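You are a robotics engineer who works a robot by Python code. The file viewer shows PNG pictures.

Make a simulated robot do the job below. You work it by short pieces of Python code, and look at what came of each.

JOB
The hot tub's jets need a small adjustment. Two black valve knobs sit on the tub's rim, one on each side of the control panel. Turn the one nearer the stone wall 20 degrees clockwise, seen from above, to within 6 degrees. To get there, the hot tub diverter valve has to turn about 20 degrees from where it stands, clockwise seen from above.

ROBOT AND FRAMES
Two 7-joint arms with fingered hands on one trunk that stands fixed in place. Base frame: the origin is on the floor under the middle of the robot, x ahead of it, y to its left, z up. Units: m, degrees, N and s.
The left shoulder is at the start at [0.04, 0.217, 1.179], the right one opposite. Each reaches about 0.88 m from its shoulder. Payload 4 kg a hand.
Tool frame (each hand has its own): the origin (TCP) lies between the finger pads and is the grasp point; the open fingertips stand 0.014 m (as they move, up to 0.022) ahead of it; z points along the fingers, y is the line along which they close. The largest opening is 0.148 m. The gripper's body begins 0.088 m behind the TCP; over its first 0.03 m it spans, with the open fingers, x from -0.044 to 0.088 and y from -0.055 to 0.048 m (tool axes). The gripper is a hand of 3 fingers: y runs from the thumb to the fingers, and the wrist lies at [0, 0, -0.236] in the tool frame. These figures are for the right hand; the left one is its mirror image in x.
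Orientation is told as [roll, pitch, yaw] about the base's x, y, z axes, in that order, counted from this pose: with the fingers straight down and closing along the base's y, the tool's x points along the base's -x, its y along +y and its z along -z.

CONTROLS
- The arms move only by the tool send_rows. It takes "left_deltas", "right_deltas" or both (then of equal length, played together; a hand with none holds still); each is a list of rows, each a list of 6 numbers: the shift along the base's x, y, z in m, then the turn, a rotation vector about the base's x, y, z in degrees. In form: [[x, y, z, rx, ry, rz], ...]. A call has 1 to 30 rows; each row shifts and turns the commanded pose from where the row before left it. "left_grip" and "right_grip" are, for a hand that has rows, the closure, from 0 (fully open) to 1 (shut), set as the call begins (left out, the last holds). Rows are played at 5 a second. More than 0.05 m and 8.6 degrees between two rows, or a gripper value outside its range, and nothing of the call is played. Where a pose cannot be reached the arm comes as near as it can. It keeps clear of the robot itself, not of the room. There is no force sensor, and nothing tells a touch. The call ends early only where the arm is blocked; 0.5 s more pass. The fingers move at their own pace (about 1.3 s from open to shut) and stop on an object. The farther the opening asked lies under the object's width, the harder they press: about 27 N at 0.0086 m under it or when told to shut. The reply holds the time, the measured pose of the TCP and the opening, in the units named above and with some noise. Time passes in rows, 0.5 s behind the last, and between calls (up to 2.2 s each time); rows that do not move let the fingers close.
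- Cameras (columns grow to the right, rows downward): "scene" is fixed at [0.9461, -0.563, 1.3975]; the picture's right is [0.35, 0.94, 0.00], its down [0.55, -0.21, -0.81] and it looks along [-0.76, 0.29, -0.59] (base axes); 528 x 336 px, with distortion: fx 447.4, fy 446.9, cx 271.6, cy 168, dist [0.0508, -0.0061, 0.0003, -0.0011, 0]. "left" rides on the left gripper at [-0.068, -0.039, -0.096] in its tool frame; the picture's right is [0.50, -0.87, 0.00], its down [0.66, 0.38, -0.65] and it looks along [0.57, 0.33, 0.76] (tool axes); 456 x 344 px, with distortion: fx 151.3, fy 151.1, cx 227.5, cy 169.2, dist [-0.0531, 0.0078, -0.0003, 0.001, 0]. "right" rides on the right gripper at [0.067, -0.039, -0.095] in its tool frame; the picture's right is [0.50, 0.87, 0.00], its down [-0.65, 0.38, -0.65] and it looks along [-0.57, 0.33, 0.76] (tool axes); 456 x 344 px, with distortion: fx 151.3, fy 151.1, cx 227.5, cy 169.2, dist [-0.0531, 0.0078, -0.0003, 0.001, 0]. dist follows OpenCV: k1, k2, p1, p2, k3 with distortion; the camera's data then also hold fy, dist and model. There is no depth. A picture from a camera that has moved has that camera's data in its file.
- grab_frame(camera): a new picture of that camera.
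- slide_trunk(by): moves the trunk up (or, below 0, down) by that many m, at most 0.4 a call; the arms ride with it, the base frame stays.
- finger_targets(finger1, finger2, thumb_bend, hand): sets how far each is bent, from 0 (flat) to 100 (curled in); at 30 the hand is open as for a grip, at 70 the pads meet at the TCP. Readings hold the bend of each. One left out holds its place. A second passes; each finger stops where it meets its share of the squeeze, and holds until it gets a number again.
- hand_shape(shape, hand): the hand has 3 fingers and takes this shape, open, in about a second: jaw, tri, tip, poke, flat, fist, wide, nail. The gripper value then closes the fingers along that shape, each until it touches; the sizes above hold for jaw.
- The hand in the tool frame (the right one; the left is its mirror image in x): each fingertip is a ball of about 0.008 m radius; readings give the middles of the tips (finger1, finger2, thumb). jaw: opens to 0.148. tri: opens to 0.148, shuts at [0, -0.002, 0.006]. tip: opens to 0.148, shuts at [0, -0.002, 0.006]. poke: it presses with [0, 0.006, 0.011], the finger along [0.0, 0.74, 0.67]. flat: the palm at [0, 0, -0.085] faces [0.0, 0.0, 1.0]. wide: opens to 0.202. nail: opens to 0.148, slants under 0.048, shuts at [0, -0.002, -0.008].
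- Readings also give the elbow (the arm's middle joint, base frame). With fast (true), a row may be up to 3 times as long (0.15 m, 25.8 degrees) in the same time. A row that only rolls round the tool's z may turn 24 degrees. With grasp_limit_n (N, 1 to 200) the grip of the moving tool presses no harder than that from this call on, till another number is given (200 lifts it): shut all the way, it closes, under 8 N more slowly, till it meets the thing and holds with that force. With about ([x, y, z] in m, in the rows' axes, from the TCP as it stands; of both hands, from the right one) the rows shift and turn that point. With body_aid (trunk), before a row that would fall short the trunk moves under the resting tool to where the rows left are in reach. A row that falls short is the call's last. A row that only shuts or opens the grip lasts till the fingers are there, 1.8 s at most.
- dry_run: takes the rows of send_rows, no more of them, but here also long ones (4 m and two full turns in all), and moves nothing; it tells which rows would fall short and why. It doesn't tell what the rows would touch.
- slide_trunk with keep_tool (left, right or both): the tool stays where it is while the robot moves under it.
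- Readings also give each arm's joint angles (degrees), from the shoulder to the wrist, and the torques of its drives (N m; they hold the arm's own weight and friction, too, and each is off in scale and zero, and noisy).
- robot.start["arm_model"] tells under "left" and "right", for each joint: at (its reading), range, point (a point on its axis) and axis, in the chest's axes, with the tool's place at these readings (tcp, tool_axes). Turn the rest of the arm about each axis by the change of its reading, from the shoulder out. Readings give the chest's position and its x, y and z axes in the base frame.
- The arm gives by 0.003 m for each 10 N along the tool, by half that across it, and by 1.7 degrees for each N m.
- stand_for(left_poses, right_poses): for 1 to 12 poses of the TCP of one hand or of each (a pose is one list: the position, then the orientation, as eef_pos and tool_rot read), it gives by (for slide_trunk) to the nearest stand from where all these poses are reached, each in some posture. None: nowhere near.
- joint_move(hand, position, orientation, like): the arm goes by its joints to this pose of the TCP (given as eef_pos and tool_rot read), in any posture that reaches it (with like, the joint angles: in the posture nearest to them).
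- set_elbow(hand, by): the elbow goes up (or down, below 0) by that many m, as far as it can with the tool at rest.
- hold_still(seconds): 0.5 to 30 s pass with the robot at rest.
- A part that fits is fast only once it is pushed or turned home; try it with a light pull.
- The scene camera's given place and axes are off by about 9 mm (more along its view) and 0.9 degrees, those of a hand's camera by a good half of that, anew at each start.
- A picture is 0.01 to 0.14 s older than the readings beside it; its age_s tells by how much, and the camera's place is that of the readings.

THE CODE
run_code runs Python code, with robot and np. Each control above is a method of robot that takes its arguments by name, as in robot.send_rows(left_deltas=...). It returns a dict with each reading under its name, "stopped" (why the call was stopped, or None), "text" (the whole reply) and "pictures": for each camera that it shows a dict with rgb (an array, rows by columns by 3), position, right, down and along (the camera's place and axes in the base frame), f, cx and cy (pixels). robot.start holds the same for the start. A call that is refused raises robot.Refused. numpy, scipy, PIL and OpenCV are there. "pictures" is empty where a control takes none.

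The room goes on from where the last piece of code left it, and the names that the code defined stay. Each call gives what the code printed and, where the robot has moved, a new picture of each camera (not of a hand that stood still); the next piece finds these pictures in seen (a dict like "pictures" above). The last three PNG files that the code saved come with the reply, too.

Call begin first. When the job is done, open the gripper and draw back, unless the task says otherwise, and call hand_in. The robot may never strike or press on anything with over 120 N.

Request:
begin()

```text
The code runs in /workdir/runs/start0.
time_s: 0.0
left_eef_pos: [0.4441, -0.0888, 1.1145]
left_tool_rot: [0.1, 0.0, 0.0]
left_finger_gap: 0.1479
left_shape: jaw
left_bend: [30.0, 30.0, 30.0]
left_fingertips: [[-0.0709, 0.0414, 0.0058], [0.0708, 0.0405, 0.0054], [-0.0001, -0.0821, 0.0056]]
left_joint angles: [111.5, -0.3, -87.1, 81.4, -108.8, 117.6, -46.2]
left_joint torques: [11.42, 3.26, 4.71, -1.84, 0.13, 0.2, 0.22]
left_elbow: [0.3791, 0.1861, 1.3175]
right_eef_pos: [0.1638, -0.5891, 1.0812]
right_tool_rot: [0.0, 0.0, 0.0]
right_finger_gap: 0.1482
right_shape: jaw
right_bend: [30.0, 30.0, 30.0]
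right_fingertips: [[0.0708, 0.0405, 0.0061], [-0.0714, 0.0411, 0.0068], [0.0001, -0.0817, 0.0061]]
right_joint angles: [102.4, 24.3, 68.2, 112.8, 29.0, 125.3, -94.9]
right_joint torques: [10.9, -2.62, -5.79, -1.39, 0.11, -0.01, 0.01]
right_elbow: [0.3536, -0.3902, 1.2593]
trunk travel left (down, up): [-0.35, 0.156]
chest position: [0.005, -0.0016, 1.1767]
chest axes: [[1.0, -0.0004, -0.0042], [0.0004, 1.0, 0.0022], [0.0042, -0.0022, 1.0]]
at 0 s; pictures: scene, right, left
```

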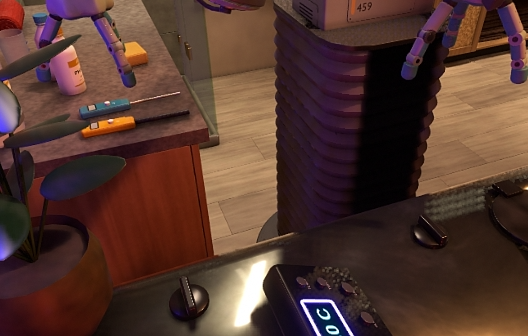

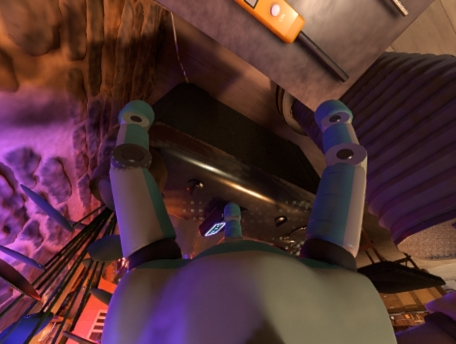

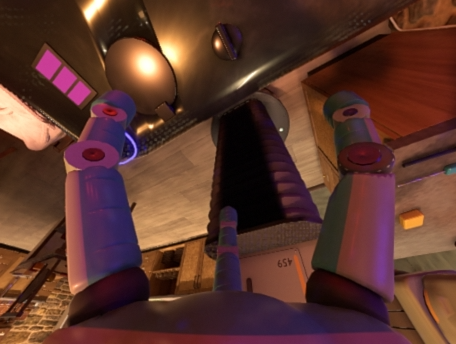

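```python
from PIL import Image
import cv2
S=robot.start
print(S.keys())
for k,p in S['pictures'].items():
    print(k,{a:(b if a!='rgb' else b.shape) for a,b in p.items()})
    im=Image.fromarray(p['rgb']); im=im.resize((im.width*3,im.height*3),Image.LANCZOS); im.save(f'{k}0.png')
print(S['arm_model'])
```

```text
dict_keys(['stopped', 'text', 'time_s', 'left_eef_pos', 'left_tool_rot', 'left_finger_gap', 'left_shape', 'left_bend', 'left_fingertips', 'left_joint angles', 'left_joint torques', 'left_elbow', 'right_eef_pos', 'right_tool_rot', 'right_finger_gap', 'right_shape', 'right_bend', 'right_fingertips', 'right_joint angles', 'right_joint torques', 'right_elbow', 'trunk travel left (down, up)', 'chest position', 'chest axes', 'pictures', 'arm_model'])
scene {'position': array([ 0.9461, -0.563 ,  1.3975]), 'right': array([0.3539, 0.9353, 0.    ]), 'down': array([ 0.5515, -0.2087, -0.8076]), 'along': array([-0.7554,  0.2859, -0.5897]), 'f': 447.4, 'cx': 271.6, 'cy': 168.0, 'fy': 446.9, 'dist': array([ 0.0508, -0.0061,  0.0003, -0.0011,  0.    ]), 'model': 'radial', 'age_s': 0.082, 'rgb': (336, 528, 3)}
right {'position': array([ 0.0966, -0.6277,  1.1758]), 'right': array([-0.4996,  0.8662,  0.0009]), 'down': array([0.6545, 0.3767, 0.6555]), 'along': array([ 0.5675,  0.3281, -0.7552]), 'f': 151.3, 'cx': 227.5, 'cy': 169.2, 'fy': 151.1, 'dist': array([-0.0531,  0.0078, -0.0003,  0.001 ,  0.    ]), 'model': 'radial', 'age_s': 0.106, 'rgb': (344, 456, 3)}
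left {'position': array([ 0.5126, -0.1289,  1.2101]), 'right': array([-0.5003, -0.8658, -0.0021]), 'down': array([-0.6551,  0.377 ,  0.6547]), 'along': array([-0.5662,  0.329 , -0.7559]), 'f': 151.3, 'cx': 227.5, 'cy': 169.2, 'fy': 151.1, 'dist': array([-0.0531,  0.0078, -0.0003,  0.001 ,  0.    ]), 'model': 'radial', 'age_s': 0.081, 'rgb': (344, 456, 3)}
{'left': {'at': [111.5, -0.33, -87.14, 81.43, -108.75, 117.57, -46.21], 'range': [[-66.0, 170.0], [-23.0, 147.0], [-147.0, 147.0], [2.0, 144.0], [-164.0, 164.0], [-164.0, 164.0], [-172.0, 172.0]], 'point': [[0.0351, 0.149, 0.0007], [0.0351, 0.2191, 0.0005], [0.1369, 0.2186, 0.0411], [0.3736, 0.1873, 0.1372], [0.4116, 0.1038, 0.157], [0.4332, -0.0829, 0.1761], [0.4336, -0.0831, 0.1211]], 'axis': [[0.0, -1.0, 0.0022], [-0.3704, 0.002, 0.9289], [-0.9288, 0.005, -0.3704], [0.3697, -0.0519, -0.9277], [-0.1148, 0.9882, -0.101], [0.5957, 0.6267, 0.5024], [-0.0073, 0.0034, 1.0]], 'slides': [False, False, False, False, False, False, False], 'tcp': [0.435, -0.0837, -0.0596], 'tool_axes': [[-1.0, 0.0002, -0.0073], [0.0002, 1.0, -0.0034], [0.0073, -0.0034, -1.0]]}, 'right': {'at': [102.43, 24.26, 68.2, 112.85, 29.04, 125.31, -94.86], 'range': [[-66.0, 170.0], [-23.0, 147.0], [-147.0, 147.0], [2.0, 144.0], [-164.0, 164.0], [-164.0, 164.0], [-172.0, 172.0]], 'point': [[0.0351, -0.1438, 0.0013], [0.0351, -0.214, 0.0014], [0.1326, -0.259, 0.0234], [0.3463, -0.3893, 0.0832], [0.2978, -0.4657, 0.1081], [0.1536, -0.5828, 0.1422], [0.154, -0.5831, 0.0872]], 'axis': [[0.0, -1.0, 0.0022], [0.2193, -0.0021, -0.9757], [0.8895, -0.4105, 0.2008], [0.0547, -0.3406, -0.9386], [-0.7635, -0.6201, 0.1805], [-0.0699, -0.8651, -0.4967], [0.0073, -0.0047, -1.0]], 'slides': [False, False, False, False, False, False, False], 'tcp': [0.1553, -0.5839, -0.0935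], 'tool_axes': [[-1.0, 0.0002, -0.0073], [0.0002, 1.0, -0.0047], [0.0073, -0.0047, -1.0]]}}
at 0 s; pictures: scene0.png, right0.png, left0.png
```

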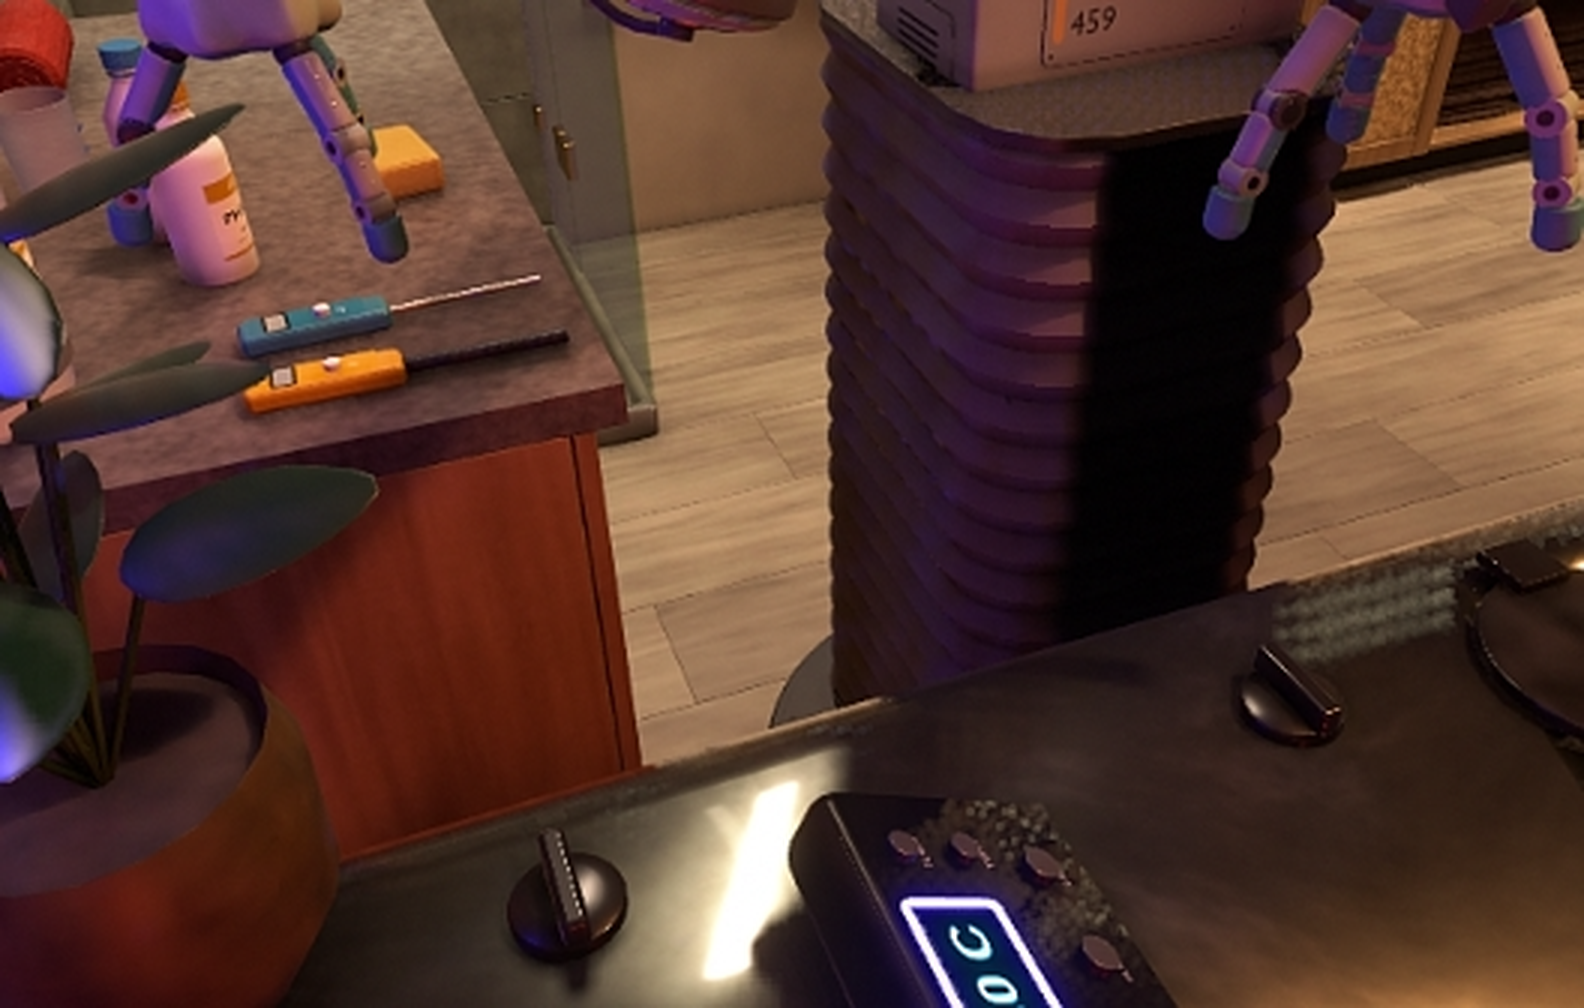

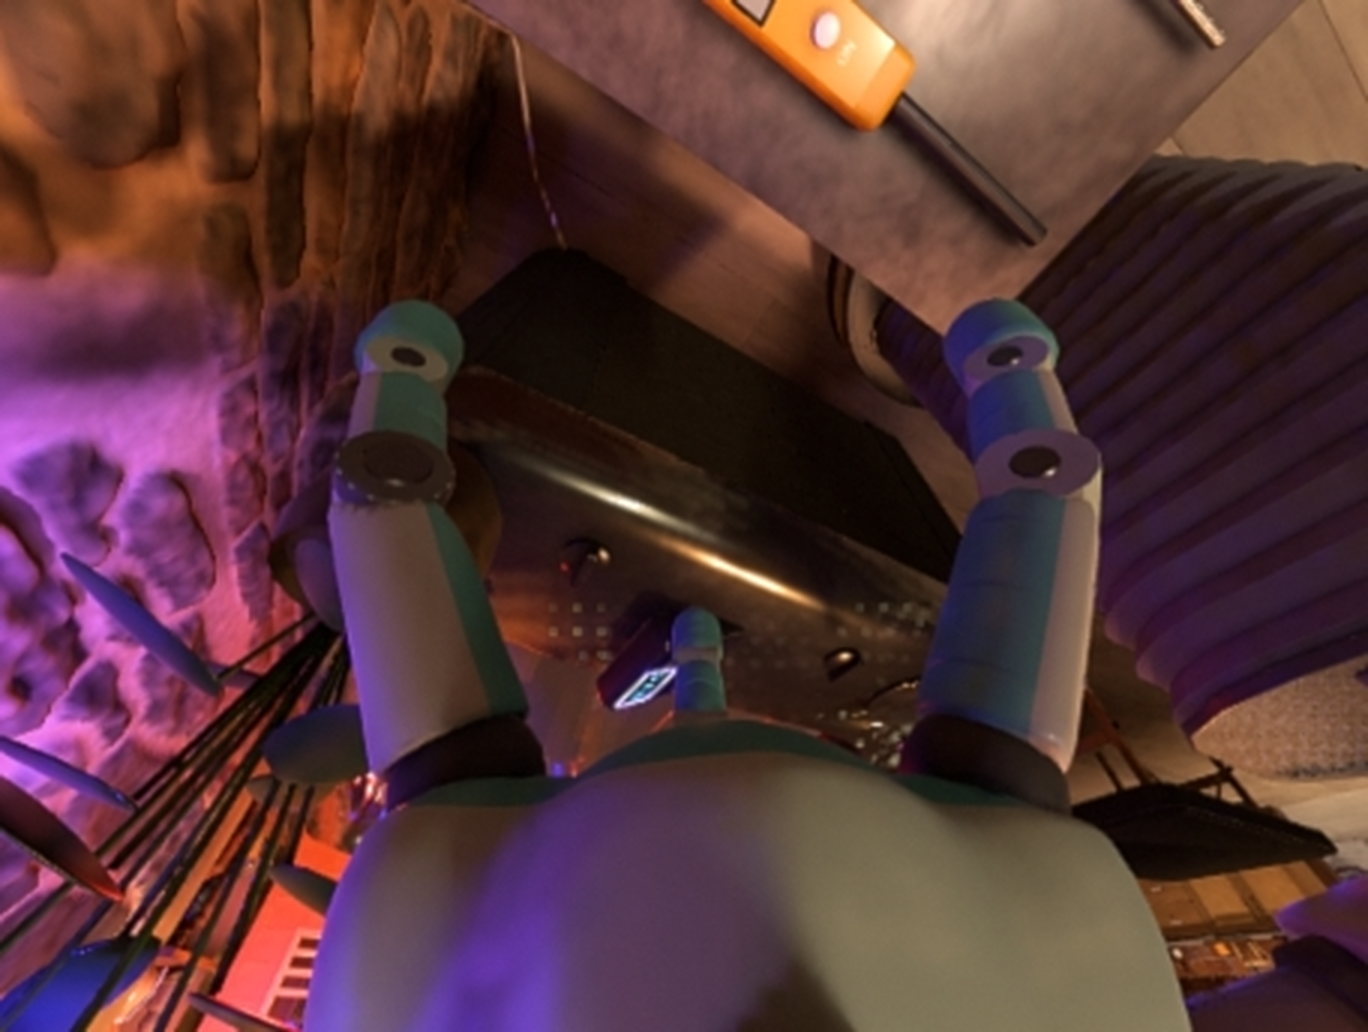

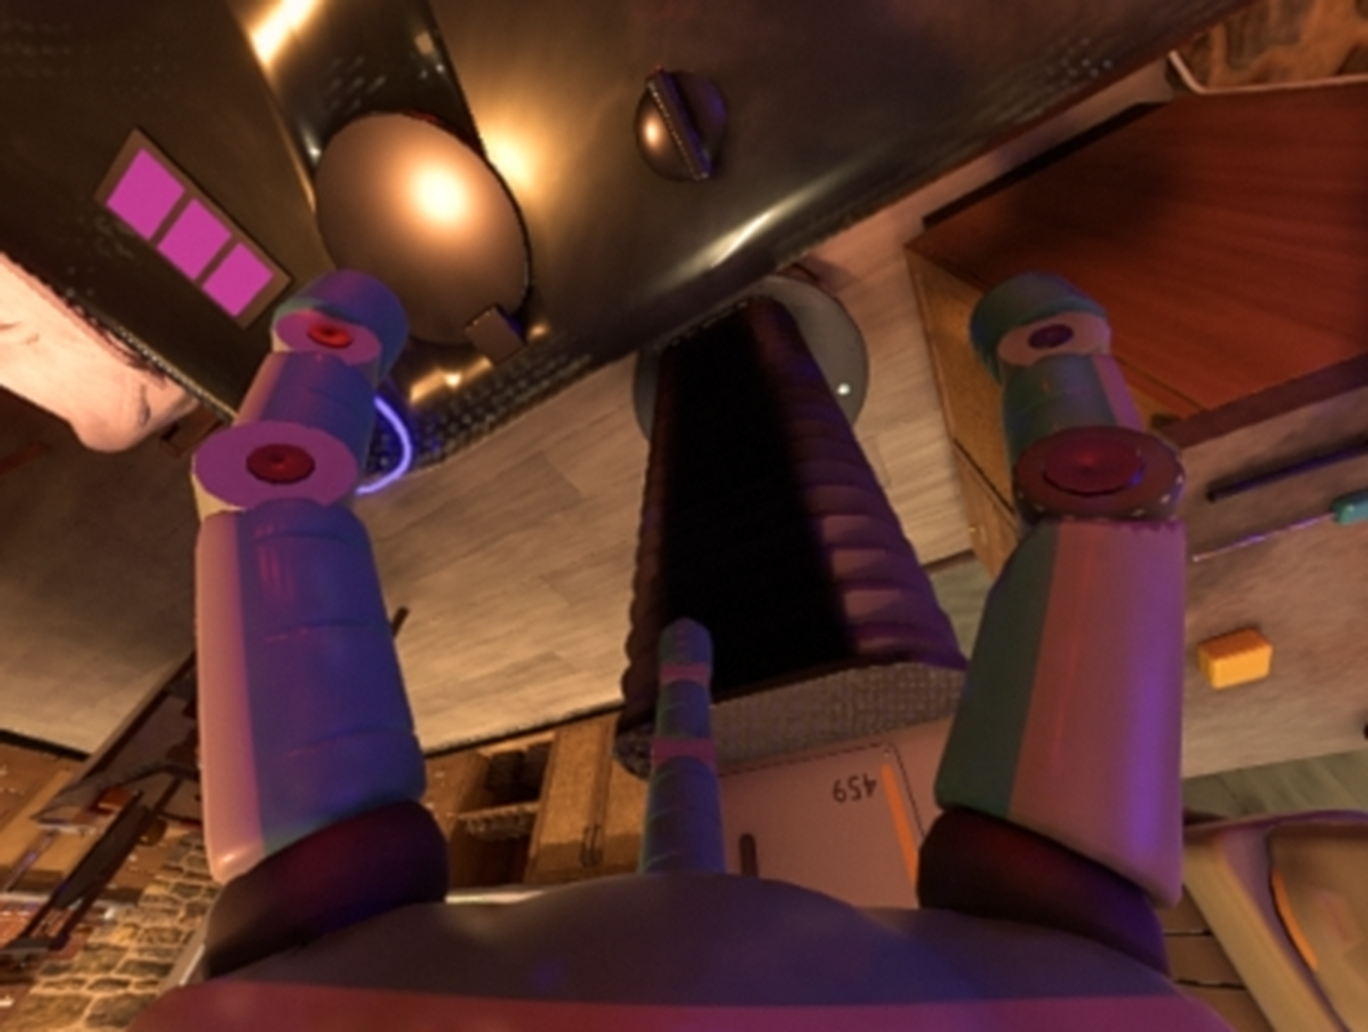

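```python
def ray(p,u,v):
    K=np.array([[p['f'],0,p['cx']],[0,p['fy'],p['cy']],[0,0,1]])
    x=cv2.undistortPointsIter(np.array([[[u,v]]],float),K,np.array(p['dist']),None,None,(3,100,1e-9))[0,0]
    d=x[0]*np.array(p['right'])+x[1]*np.array(p['down'])+np.array(p['along'])
    return np.array(p['position']),d/np.linalg.norm(d)
def proj(p,X):
    X=np.atleast_2d(X)-p['position']
    c=np.c_[X@p['right'],X@p['down'],X@p['along']]
    K=np.array([[p['f'],0,p['cx']],[0,p['fy'],p['cy']],[0,0,1]])
    return cv2.projectPoints(c,np.zeros(3),np.zeros(3),K,np.array(p['dist']))[0][:,0]
def tri(rs):
    A=np.zeros((3,3));b=np.zeros(3)
    for o,d in rs:
        M=np.eye(3)-np.outer(d,d);A+=M;b+=M@o
    X=np.linalg.solve(A,b)
    return X,[np.linalg.norm(np.cross(X-o,d)) for o,d in rs]
def onz(p,u,v,z):
    o,d=ray(p,u,v);return o+d*(z-o[2])/d[2]
P0=S['pictures']
f3=lambda u,v:((u+.5)/3-.5,(v+.5)/3-.5)
print('knobA',tri([ray(P0['scene'],*f3(567,900)),ray(P0['right'],*f3(585,560))]))
print('knobB',tri([ray(P0['scene'],*f3(1292,705)),ray(P0['left'],*f3(680,128)),ray(P0['right'],*f3(842,662))]))
print('probe tip',tri([ray(P0['scene'],*f3(567,338)),ray(P0['left'],*f3(1210,495)),ray(P0['right'],*f3(1038,235))]))
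def crop(p,u,v,r,s,name):
    im=Image.fromarray(p['rgb']).crop((int(u-r),int(v-r),int(u+r),int(v+r))).resize((2*r*s,2*r*s),Image.BICUBIC)
    a=np.array(im).astype(float)/255
    Image.fromarray((a**0.6*255).astype(np.uint8)).save(name)
crop(P0['scene'],189,298,32,14,'a.png')
crop(P0['right'],195,187,32,14,'b.png')
```

```text
knobA (array([ 0.48736678, -0.52952836,  0.82166714]), [np.float64(0.0032880287340688857), np.float64(0.003288028734069055)])
knobB (array([ 0.51223856, -0.1158911 ,  0.83059442]), [np.float64(0.015816535629275538), np.float64(0.010887288019570734), np.float64(0.010388187774266264)])
probe tip (array([ 0.03746563, -0.42945043,  0.89427887]), [np.float64(0.009043619129135429), np.float64(0.005151923176389811), np.float64(0.005720336594504645)])
at 0 s; pictures: a.png, b.png
```

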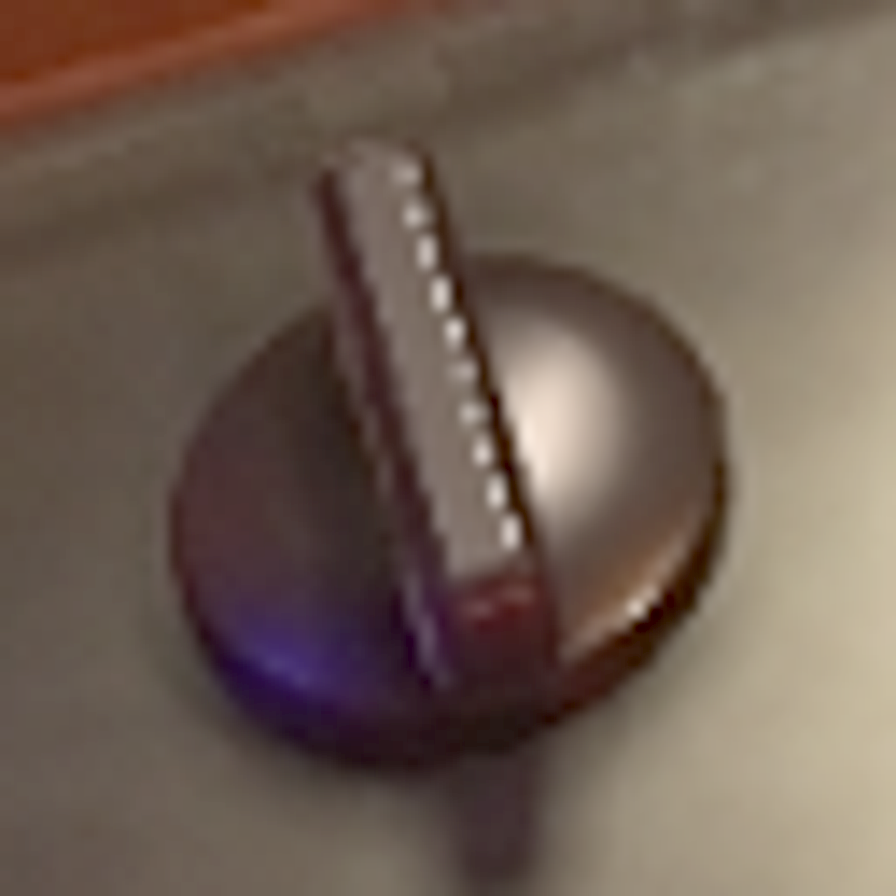

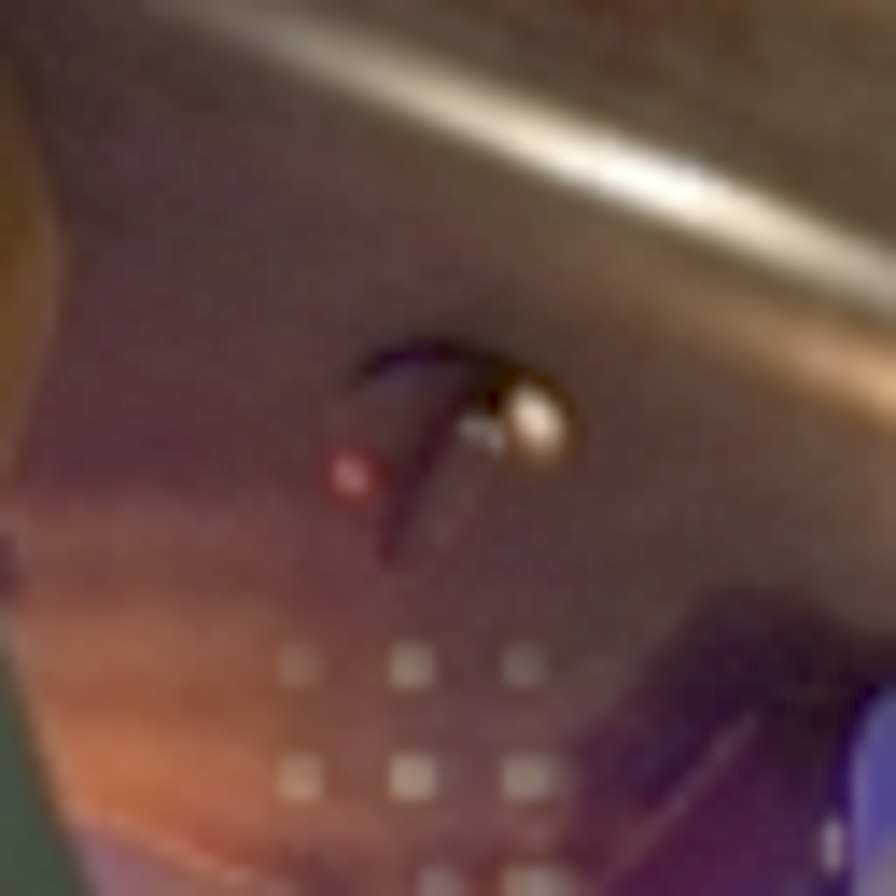

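```python
from scipy.spatial.transform import Rotation as Rot
R0=np.array([[-1,0,0],[0,1,0],[0,0,-1.]])
def brief(r,h='right'):
    print('stopped',r['stopped'],'t',r['time_s'])
    for k in ['eef_pos','tool_rot','finger_gap','bend','fingertips','joint angles','joint torques','elbow']:
        print(' ',k,r[h+'_'+k])
def rows(d,rv=(0,0,0),step=0.025,ang=5):
    d=np.array(d,float);rv=np.array(rv,float)
    n=int(max(1,np.ceil(np.linalg.norm(d)/step),np.ceil(np.linalg.norm(rv)/ang)))
    return [list(np.r_[d,rv]/n)]*n
def big(p,name,s=3,g=0.7):
    im=Image.fromarray(p['rgb']); im=im.resize((im.width*s,im.height*s),Image.LANCZOS)
    Image.fromarray(((np.array(im)/255.)**g*255).astype(np.uint8)).save(name)
rw=rows([0.10,0.12,0.0])
print(robot.dry_run(right_deltas=rw)['text'])
r=robot.send_rows(right_deltas=rw);brief(r)
P1=r['pictures'];print(P1.keys())
if 'right' not in P1: P1={'right':robot.grab_frame(camera='right')['pictures']['right']}
big(P1['right'],'r1.png')
```

```text
every row is in reach
right fingertips at the last pose, as now bent (base frame): [[0.192, -0.427, 1.076], [0.334, -0.427, 1.076], [0.263, -0.55, 1.076]]
stopped None t 3.0
  eef_pos [0.2631, -0.4675, 1.0827]
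  tool_rot [0.0, 0.0, 0.0]
  finger_gap 0.1482
  bend [30.0, 30.0, 30.0]
  fingertips [[0.0708, 0.0405, 0.0061], [-0.0714, 0.0411, 0.0068], [0.0001, -0.0817, 0.0061]]
  joint angles [98.7, -1.1, 67.1, 124.8, 22.3, 130.2, -84.9]
  joint torques [14.3, -1.57, -5.66, -1.56, 0.02, -0.05, 0.03]
  elbow [0.3997, -0.2371, 1.2459]
dict_keys([])
at 3 s; pictures: scene, right, r1.png
```

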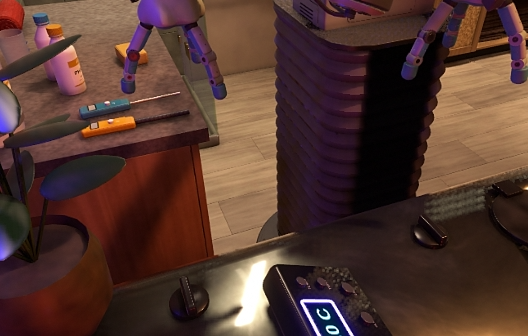

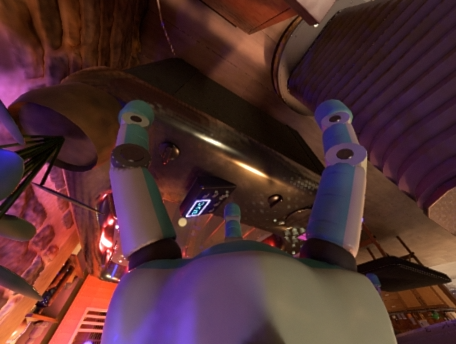

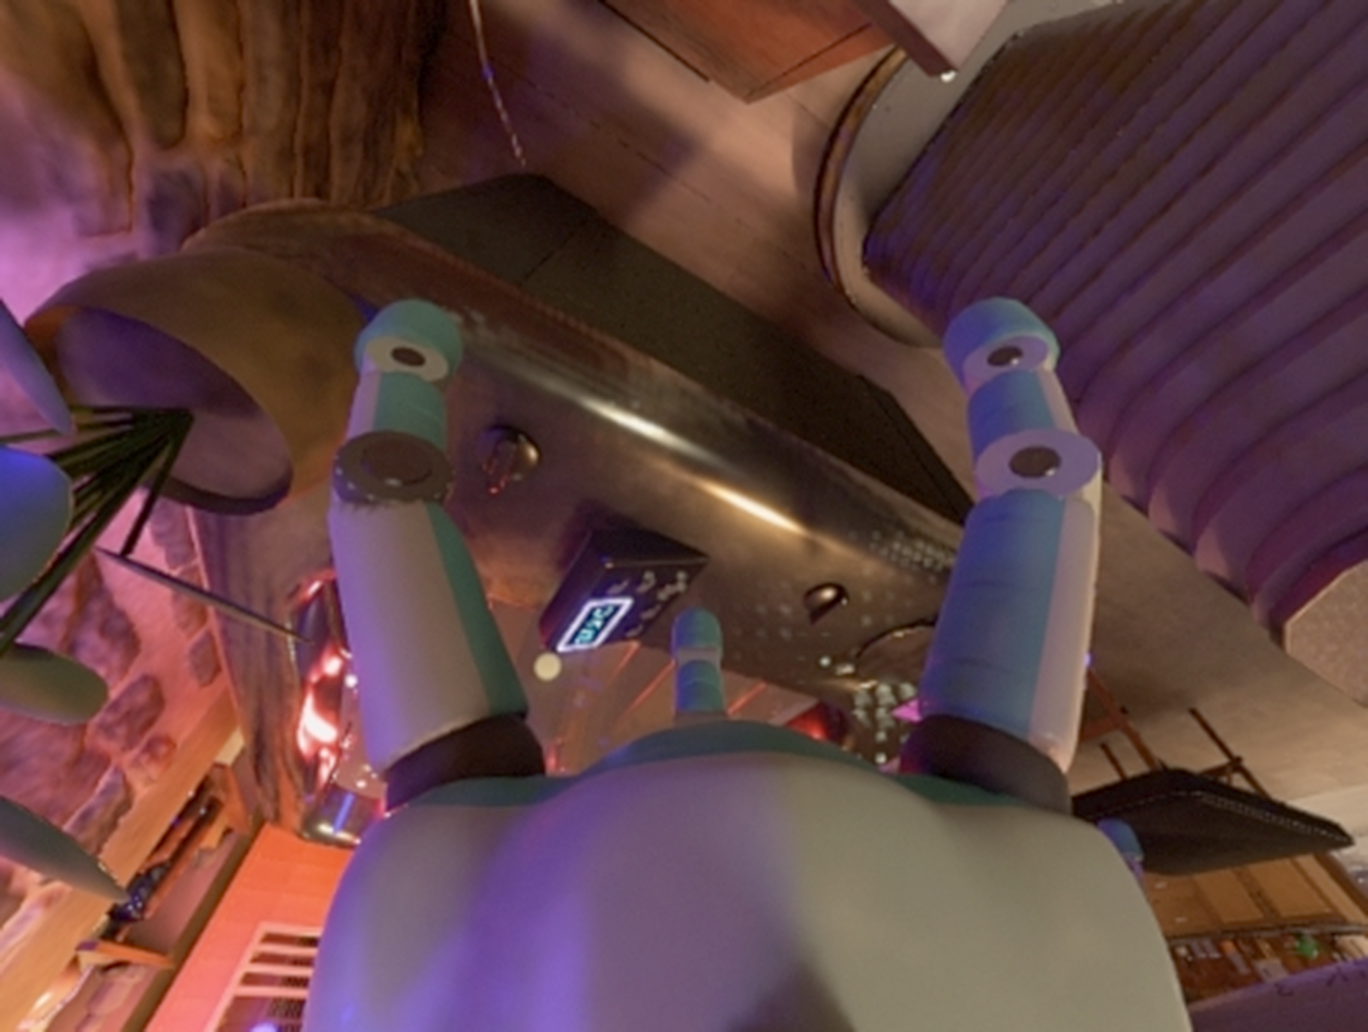

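```python
np.set_printoptions(precision=4,suppress=True)
sc={'L1':(243,105),'L2':(270,372),'L2b':(208,347),'L3':(378,487),'stem':(105,780),'L3base':(135,595)}
r1={'a':(303,640),'b':(107,690),'c':(127,895),'d':(70,430),'e':(70,490),'stem':(190,415),'abase':(125,555)}
for k,a in sc.items():
    for j,b in r1.items():
        X,e=tri([ray(P0['scene'],*f3(*a)),ray(P1['right'],*f3(*b))])
        if e[0]<0.012: print(k,j,X,np.round(e,4),proj(P0['right'],X)*3)
print('knobA',tri([ray(P0['scene'],*f3(567,900)),ray(P0['right'],*f3(585,560)),ray(P1['right'],*f3(508,455))]))
for z in [0.845,0.85]:
    a=onz(P0['scene'],157+375/14-.5,266+150/14-.5,z);b=onz(P0['scene'],157+490/14-.5,266+575/14-.5,z);print(a,b,np.degrees(np.arctan2(*(b-a)[[1,0]])))
```

```text
L2 b [ 0.41   -0.6039  1.1113] [0.0017 0.0017] [[430.5405 825.7439]]
L2 c [ 0.5003 -0.5919  1.1559] [0.0047 0.0047] [[399.9986 945.9737]]
L2 d [ 0.3304 -0.6152  1.0738] [0.0089 0.0089] [[462.5493 695.9019]]
L2 e [ 0.346  -0.6135  1.0816] [0.0082 0.0082] [[454.1269 724.5325]]
L2 stem [ 0.3241 -0.6071  1.0629] [0.0021 0.0021] [[489.2578 674.0243]]
L2 abase [ 0.3655 -0.6074  1.0876] [0.002 0.002] [[454.7786 752.7175]]
L2b b [ 0.4082 -0.6142  1.1179] [0.0107 0.0107] [[405.8355 836.1819]]
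L2b d [ 0.3286 -0.6275  1.0809] [0.0052 0.0052] [[431.2194 702.0833]]
L2b e [ 0.3443 -0.6254  1.0886] [0.0056 0.0056] [[423.9478 732.0252]]
L2b abase [ 0.3634 -0.6186  1.0948] [0.0114 0.0114] [[427.6247 761.3678]]
L3 a [ 0.4401 -0.5716  1.0638] [0.0003 0.0003] [[500.0077 763.1779]]
stem b [ 0.5717 -0.676   1.0602] [0.0041 0.0041] [[329.8787 781.4111]]
stem c [ 0.6707 -0.6385  1.143 ] [0.0066 0.0066] [[323.3951 932.2223]]
stem stem [ 0.4524 -0.7057  0.9471] [0.0029 0.0029] [[372.1345 575.1974]]
stem abase [ 0.5135 -0.6937  1.0081] [0.005 0.005] [[343.2328 683.794 ]]
L3base b [ 0.5109 -0.6552  1.0826] [0.0037 0.0037] [[346.9795 797.6403]]
L3base c [ 0.6117 -0.627   1.1503] [0.0113 0.0113] [[336.0488 940.4532]]
L3base d [ 0.4081 -0.6853  1.0163] [0.0066 0.0066] [[358.134  629.9498]]
L3base e [ 0.4295 -0.6798  1.0308] [0.0055 0.0055] [[353.4206 667.9701]]
L3base stem [ 0.3995 -0.6734  0.9979] [0.0112 0.0112] [[392.4102 605.2801]]
L3base abase [ 0.4554 -0.6672  1.0426] [0.0039 0.0039] [[362.3707 706.2512]]
knobA (array([ 0.4868, -0.5302,  0.8214]), [np.float64(0.00397038277002471), np.float64(0.002673147819530505), np.float64(0.0014808031207331775)])
[ 0.4585 -0.5263  0.845 ] [ 0.5188 -0.5264  0.845 ] -0.15738825238212403
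[ 0.4629 -0.5266  0.85  ] [ 0.5226 -0.5268  0.85  ] -0.15738825238221396
at 3 s; pictures: none, as the robot has not moved
```

```python
for a,b in [((830,795),(605,563)),((1045,808),(708,557)),((905,902),(630,600)),((995,902),(630,600)),((905,902),(590,600))]:
    print(a,b,tri([ray(P0['scene'],*f3(*a)),ray(P1['right'],*f3(*b))]))
rw=rows([0.08,0.0,-0.06])+rows([0.04,0,-0.06])
print(robot.dry_run(right_deltas=rw)['text'])
r=robot.send_rows(right_deltas=rw);brief(r)
def snap():
    return {c:robot.grab_frame(camera=c)['pictures'][c] for c in ['scene','right']}
P2=snap();big(P2['right'],'r2.png');big(P2['scene'],'s2.png')
```

```text
(830, 795) (605, 563) (array([ 0.5192, -0.4015,  0.8795]), [np.float64(0.00808280907092672), np.float64(0.008082809070926697)])
(1045, 808) (708, 557) (array([ 0.5202, -0.2759,  0.8157]), [np.float64(0.011701097557045025), np.float64(0.011701097557045148)])
(905, 902) (630, 600) (array([ 0.5742, -0.3668,  0.8616]), [np.float64(0.010210696445996646), np.float64(0.010210696445996486)])
(995, 902) (630, 600) (array([ 0.5903, -0.3431,  0.8545]), [np.float64(0.008210486816626844), np.float64(0.008210486816626858)])
(905, 902) (590, 600) (array([ 0.5879, -0.3904,  0.8741]), [np.float64(0.00796711210108896), np.float64(0.007967112101088875)])
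every row is in reach
right fingertips at the last pose, as now bent (base frame): [[0.312, -0.427, 0.956], [0.454, -0.427, 0.956], [0.383, -0.55, 0.956]]
stopped None t 6.3
  eef_pos [0.3845, -0.4673, 0.9617]
  tool_rot [0.0, 0.0, 0.0]
  finger_gap 0.1482
  bend [30.0, 30.0, 30.0]
  fingertips [[0.0708, 0.0405, 0.0061], [-0.0714, 0.0411, 0.0068], [0.0001, -0.0817, 0.0061]]
  joint angles [98.5, -9.0, 95.9, 110.9, 53.3, 99.5, -41.7]
  joint torques [16.83, -0.11, -6.39, -1.08, 0.0, 0.06, 0.06]
  elbow [0.4008, -0.1906, 1.2364]
at 6 s; pictures: scene, right, r2.png, s2.png
```

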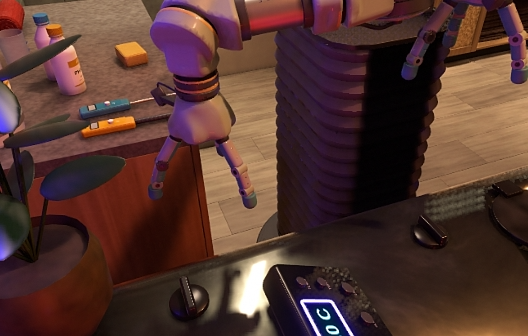

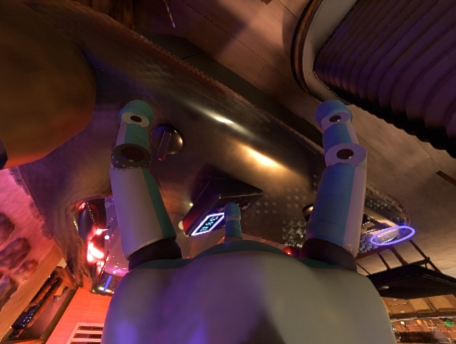

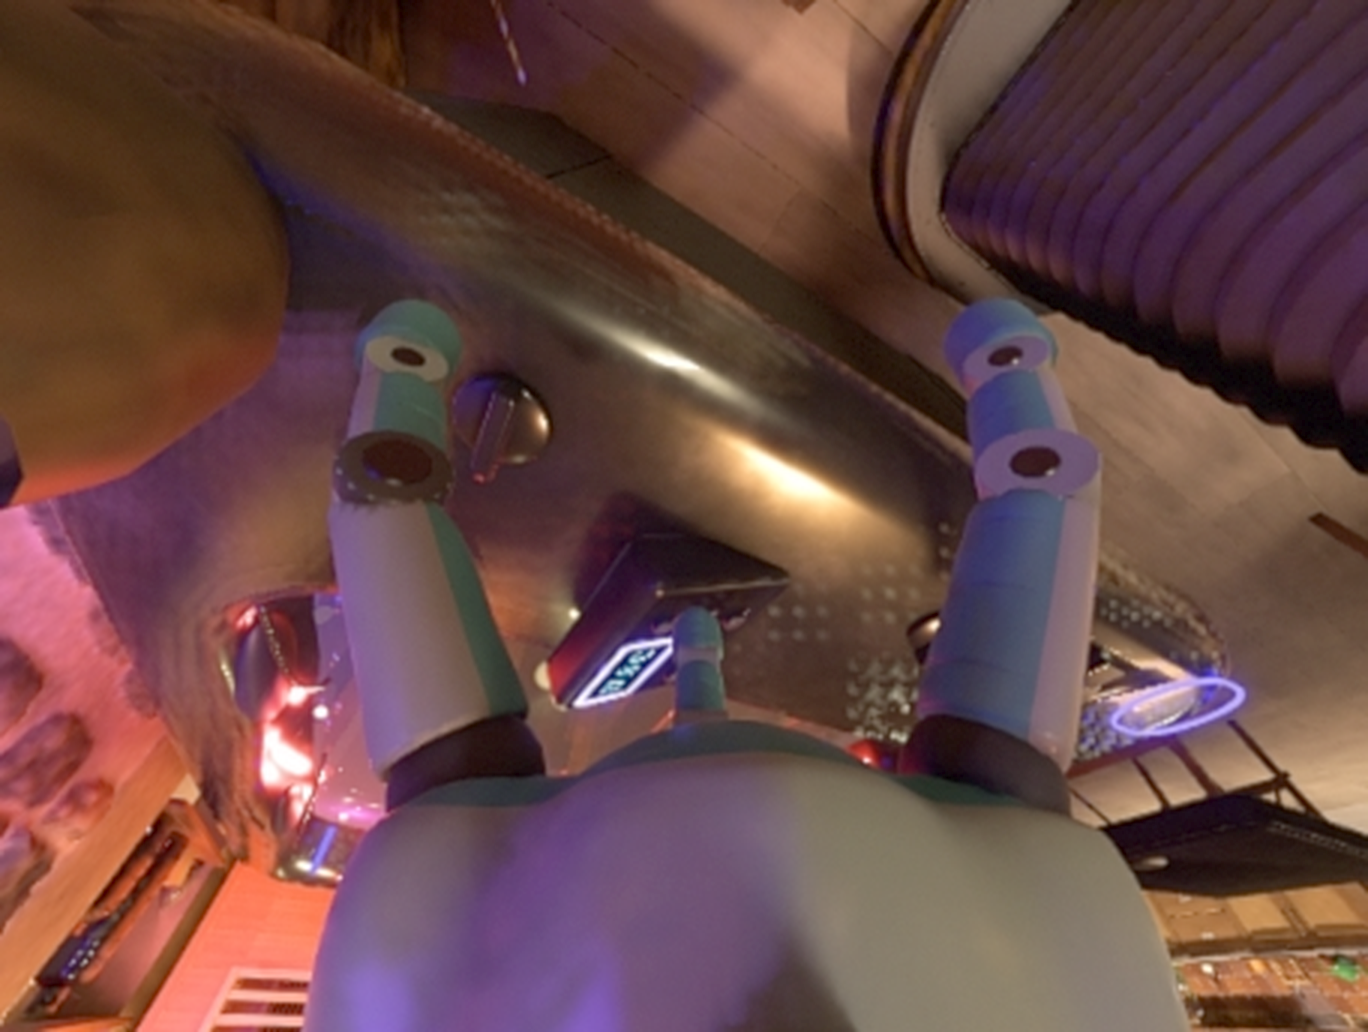

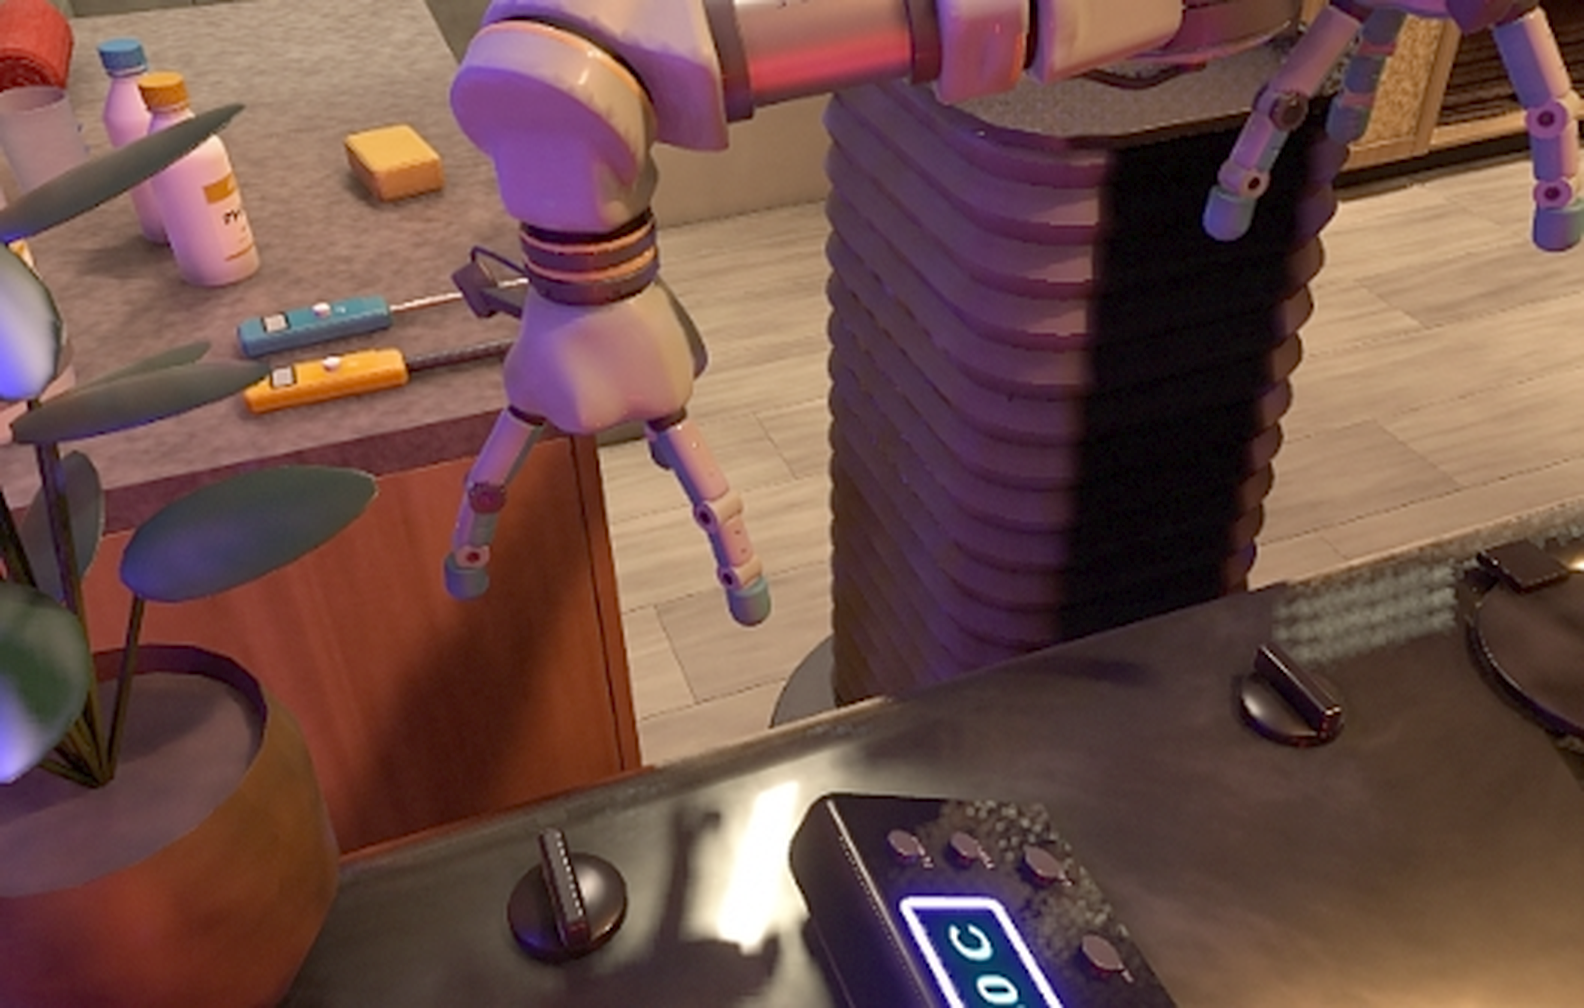

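```python
def Rtool(r,h='right'):
    return Rot.from_euler('xyz',r[h+'_tool_rot'],degrees=True).as_matrix()@R0
def tips(r,h='right'):
    return np.array(r[h+'_eef_pos'])+np.array(r[h+'_fingertips'])@Rtool(r,h).T
r2=r
print((proj(P2['scene'],tips(r))+.5)*3-.5);print((proj(P2['right'],tips(r))+.5)*3-.5)
rw=rows([0.055,-0.022,-0.04],step=0.02)
print(robot.dry_run(right_deltas=rw)['text'])
r=robot.send_rows(right_deltas=rw);brief(r);r3=r
P3=snap();big(P3['right'],'r3.png');big(P3['scene'],'s3.png')
print((proj(P3['scene'],tips(r))+.5)*3-.5)
u,v=proj(P3['right'],[0.487,-0.53,0.83])[0];print(u,v)
crop(P3['right'],int(u),int(v),40,12,'c3.png')
```

```text
[[649.0952 469.9265]
 [724.5476 622.1875]
 [452.2729 591.3964]]
[[994.4508 342.3987]
 [684.7161 645.4881]
 [376.9279 344.233 ]]
every row is in reach
right fingertips at the last pose, as now bent (base frame): [[0.367, -0.449, 0.916], [0.509, -0.449, 0.916], [0.438, -0.572, 0.916]]
stopped None t 7.7
  eef_pos [0.4394, -0.4892, 0.922]
  tool_rot [0.1, 0.1, 0.0]
  finger_gap 0.1482
  bend [30.0, 30.0, 30.0]
  fingertips [[0.0708, 0.0405, 0.0061], [-0.0714, 0.0411, 0.0068], [0.0001, -0.0817, 0.0061]]
  joint angles [94.7, -5.1, 99.4, 96.1, 56.9, 96.7, -29.7]
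  joint torques [17.16, -0.41, -6.63, -0.4, 0.12, 0.05, 0.03]
  elbow [0.4037, -0.2138, 1.2042]
[[641.7599 587.8081]
 [718.7404 766.0444]
 [436.2596 730.6971]]
184.99571764545075 135.347122751018
at 8 s; pictures: scene, right, r3.png, s3.png, c3.png
```

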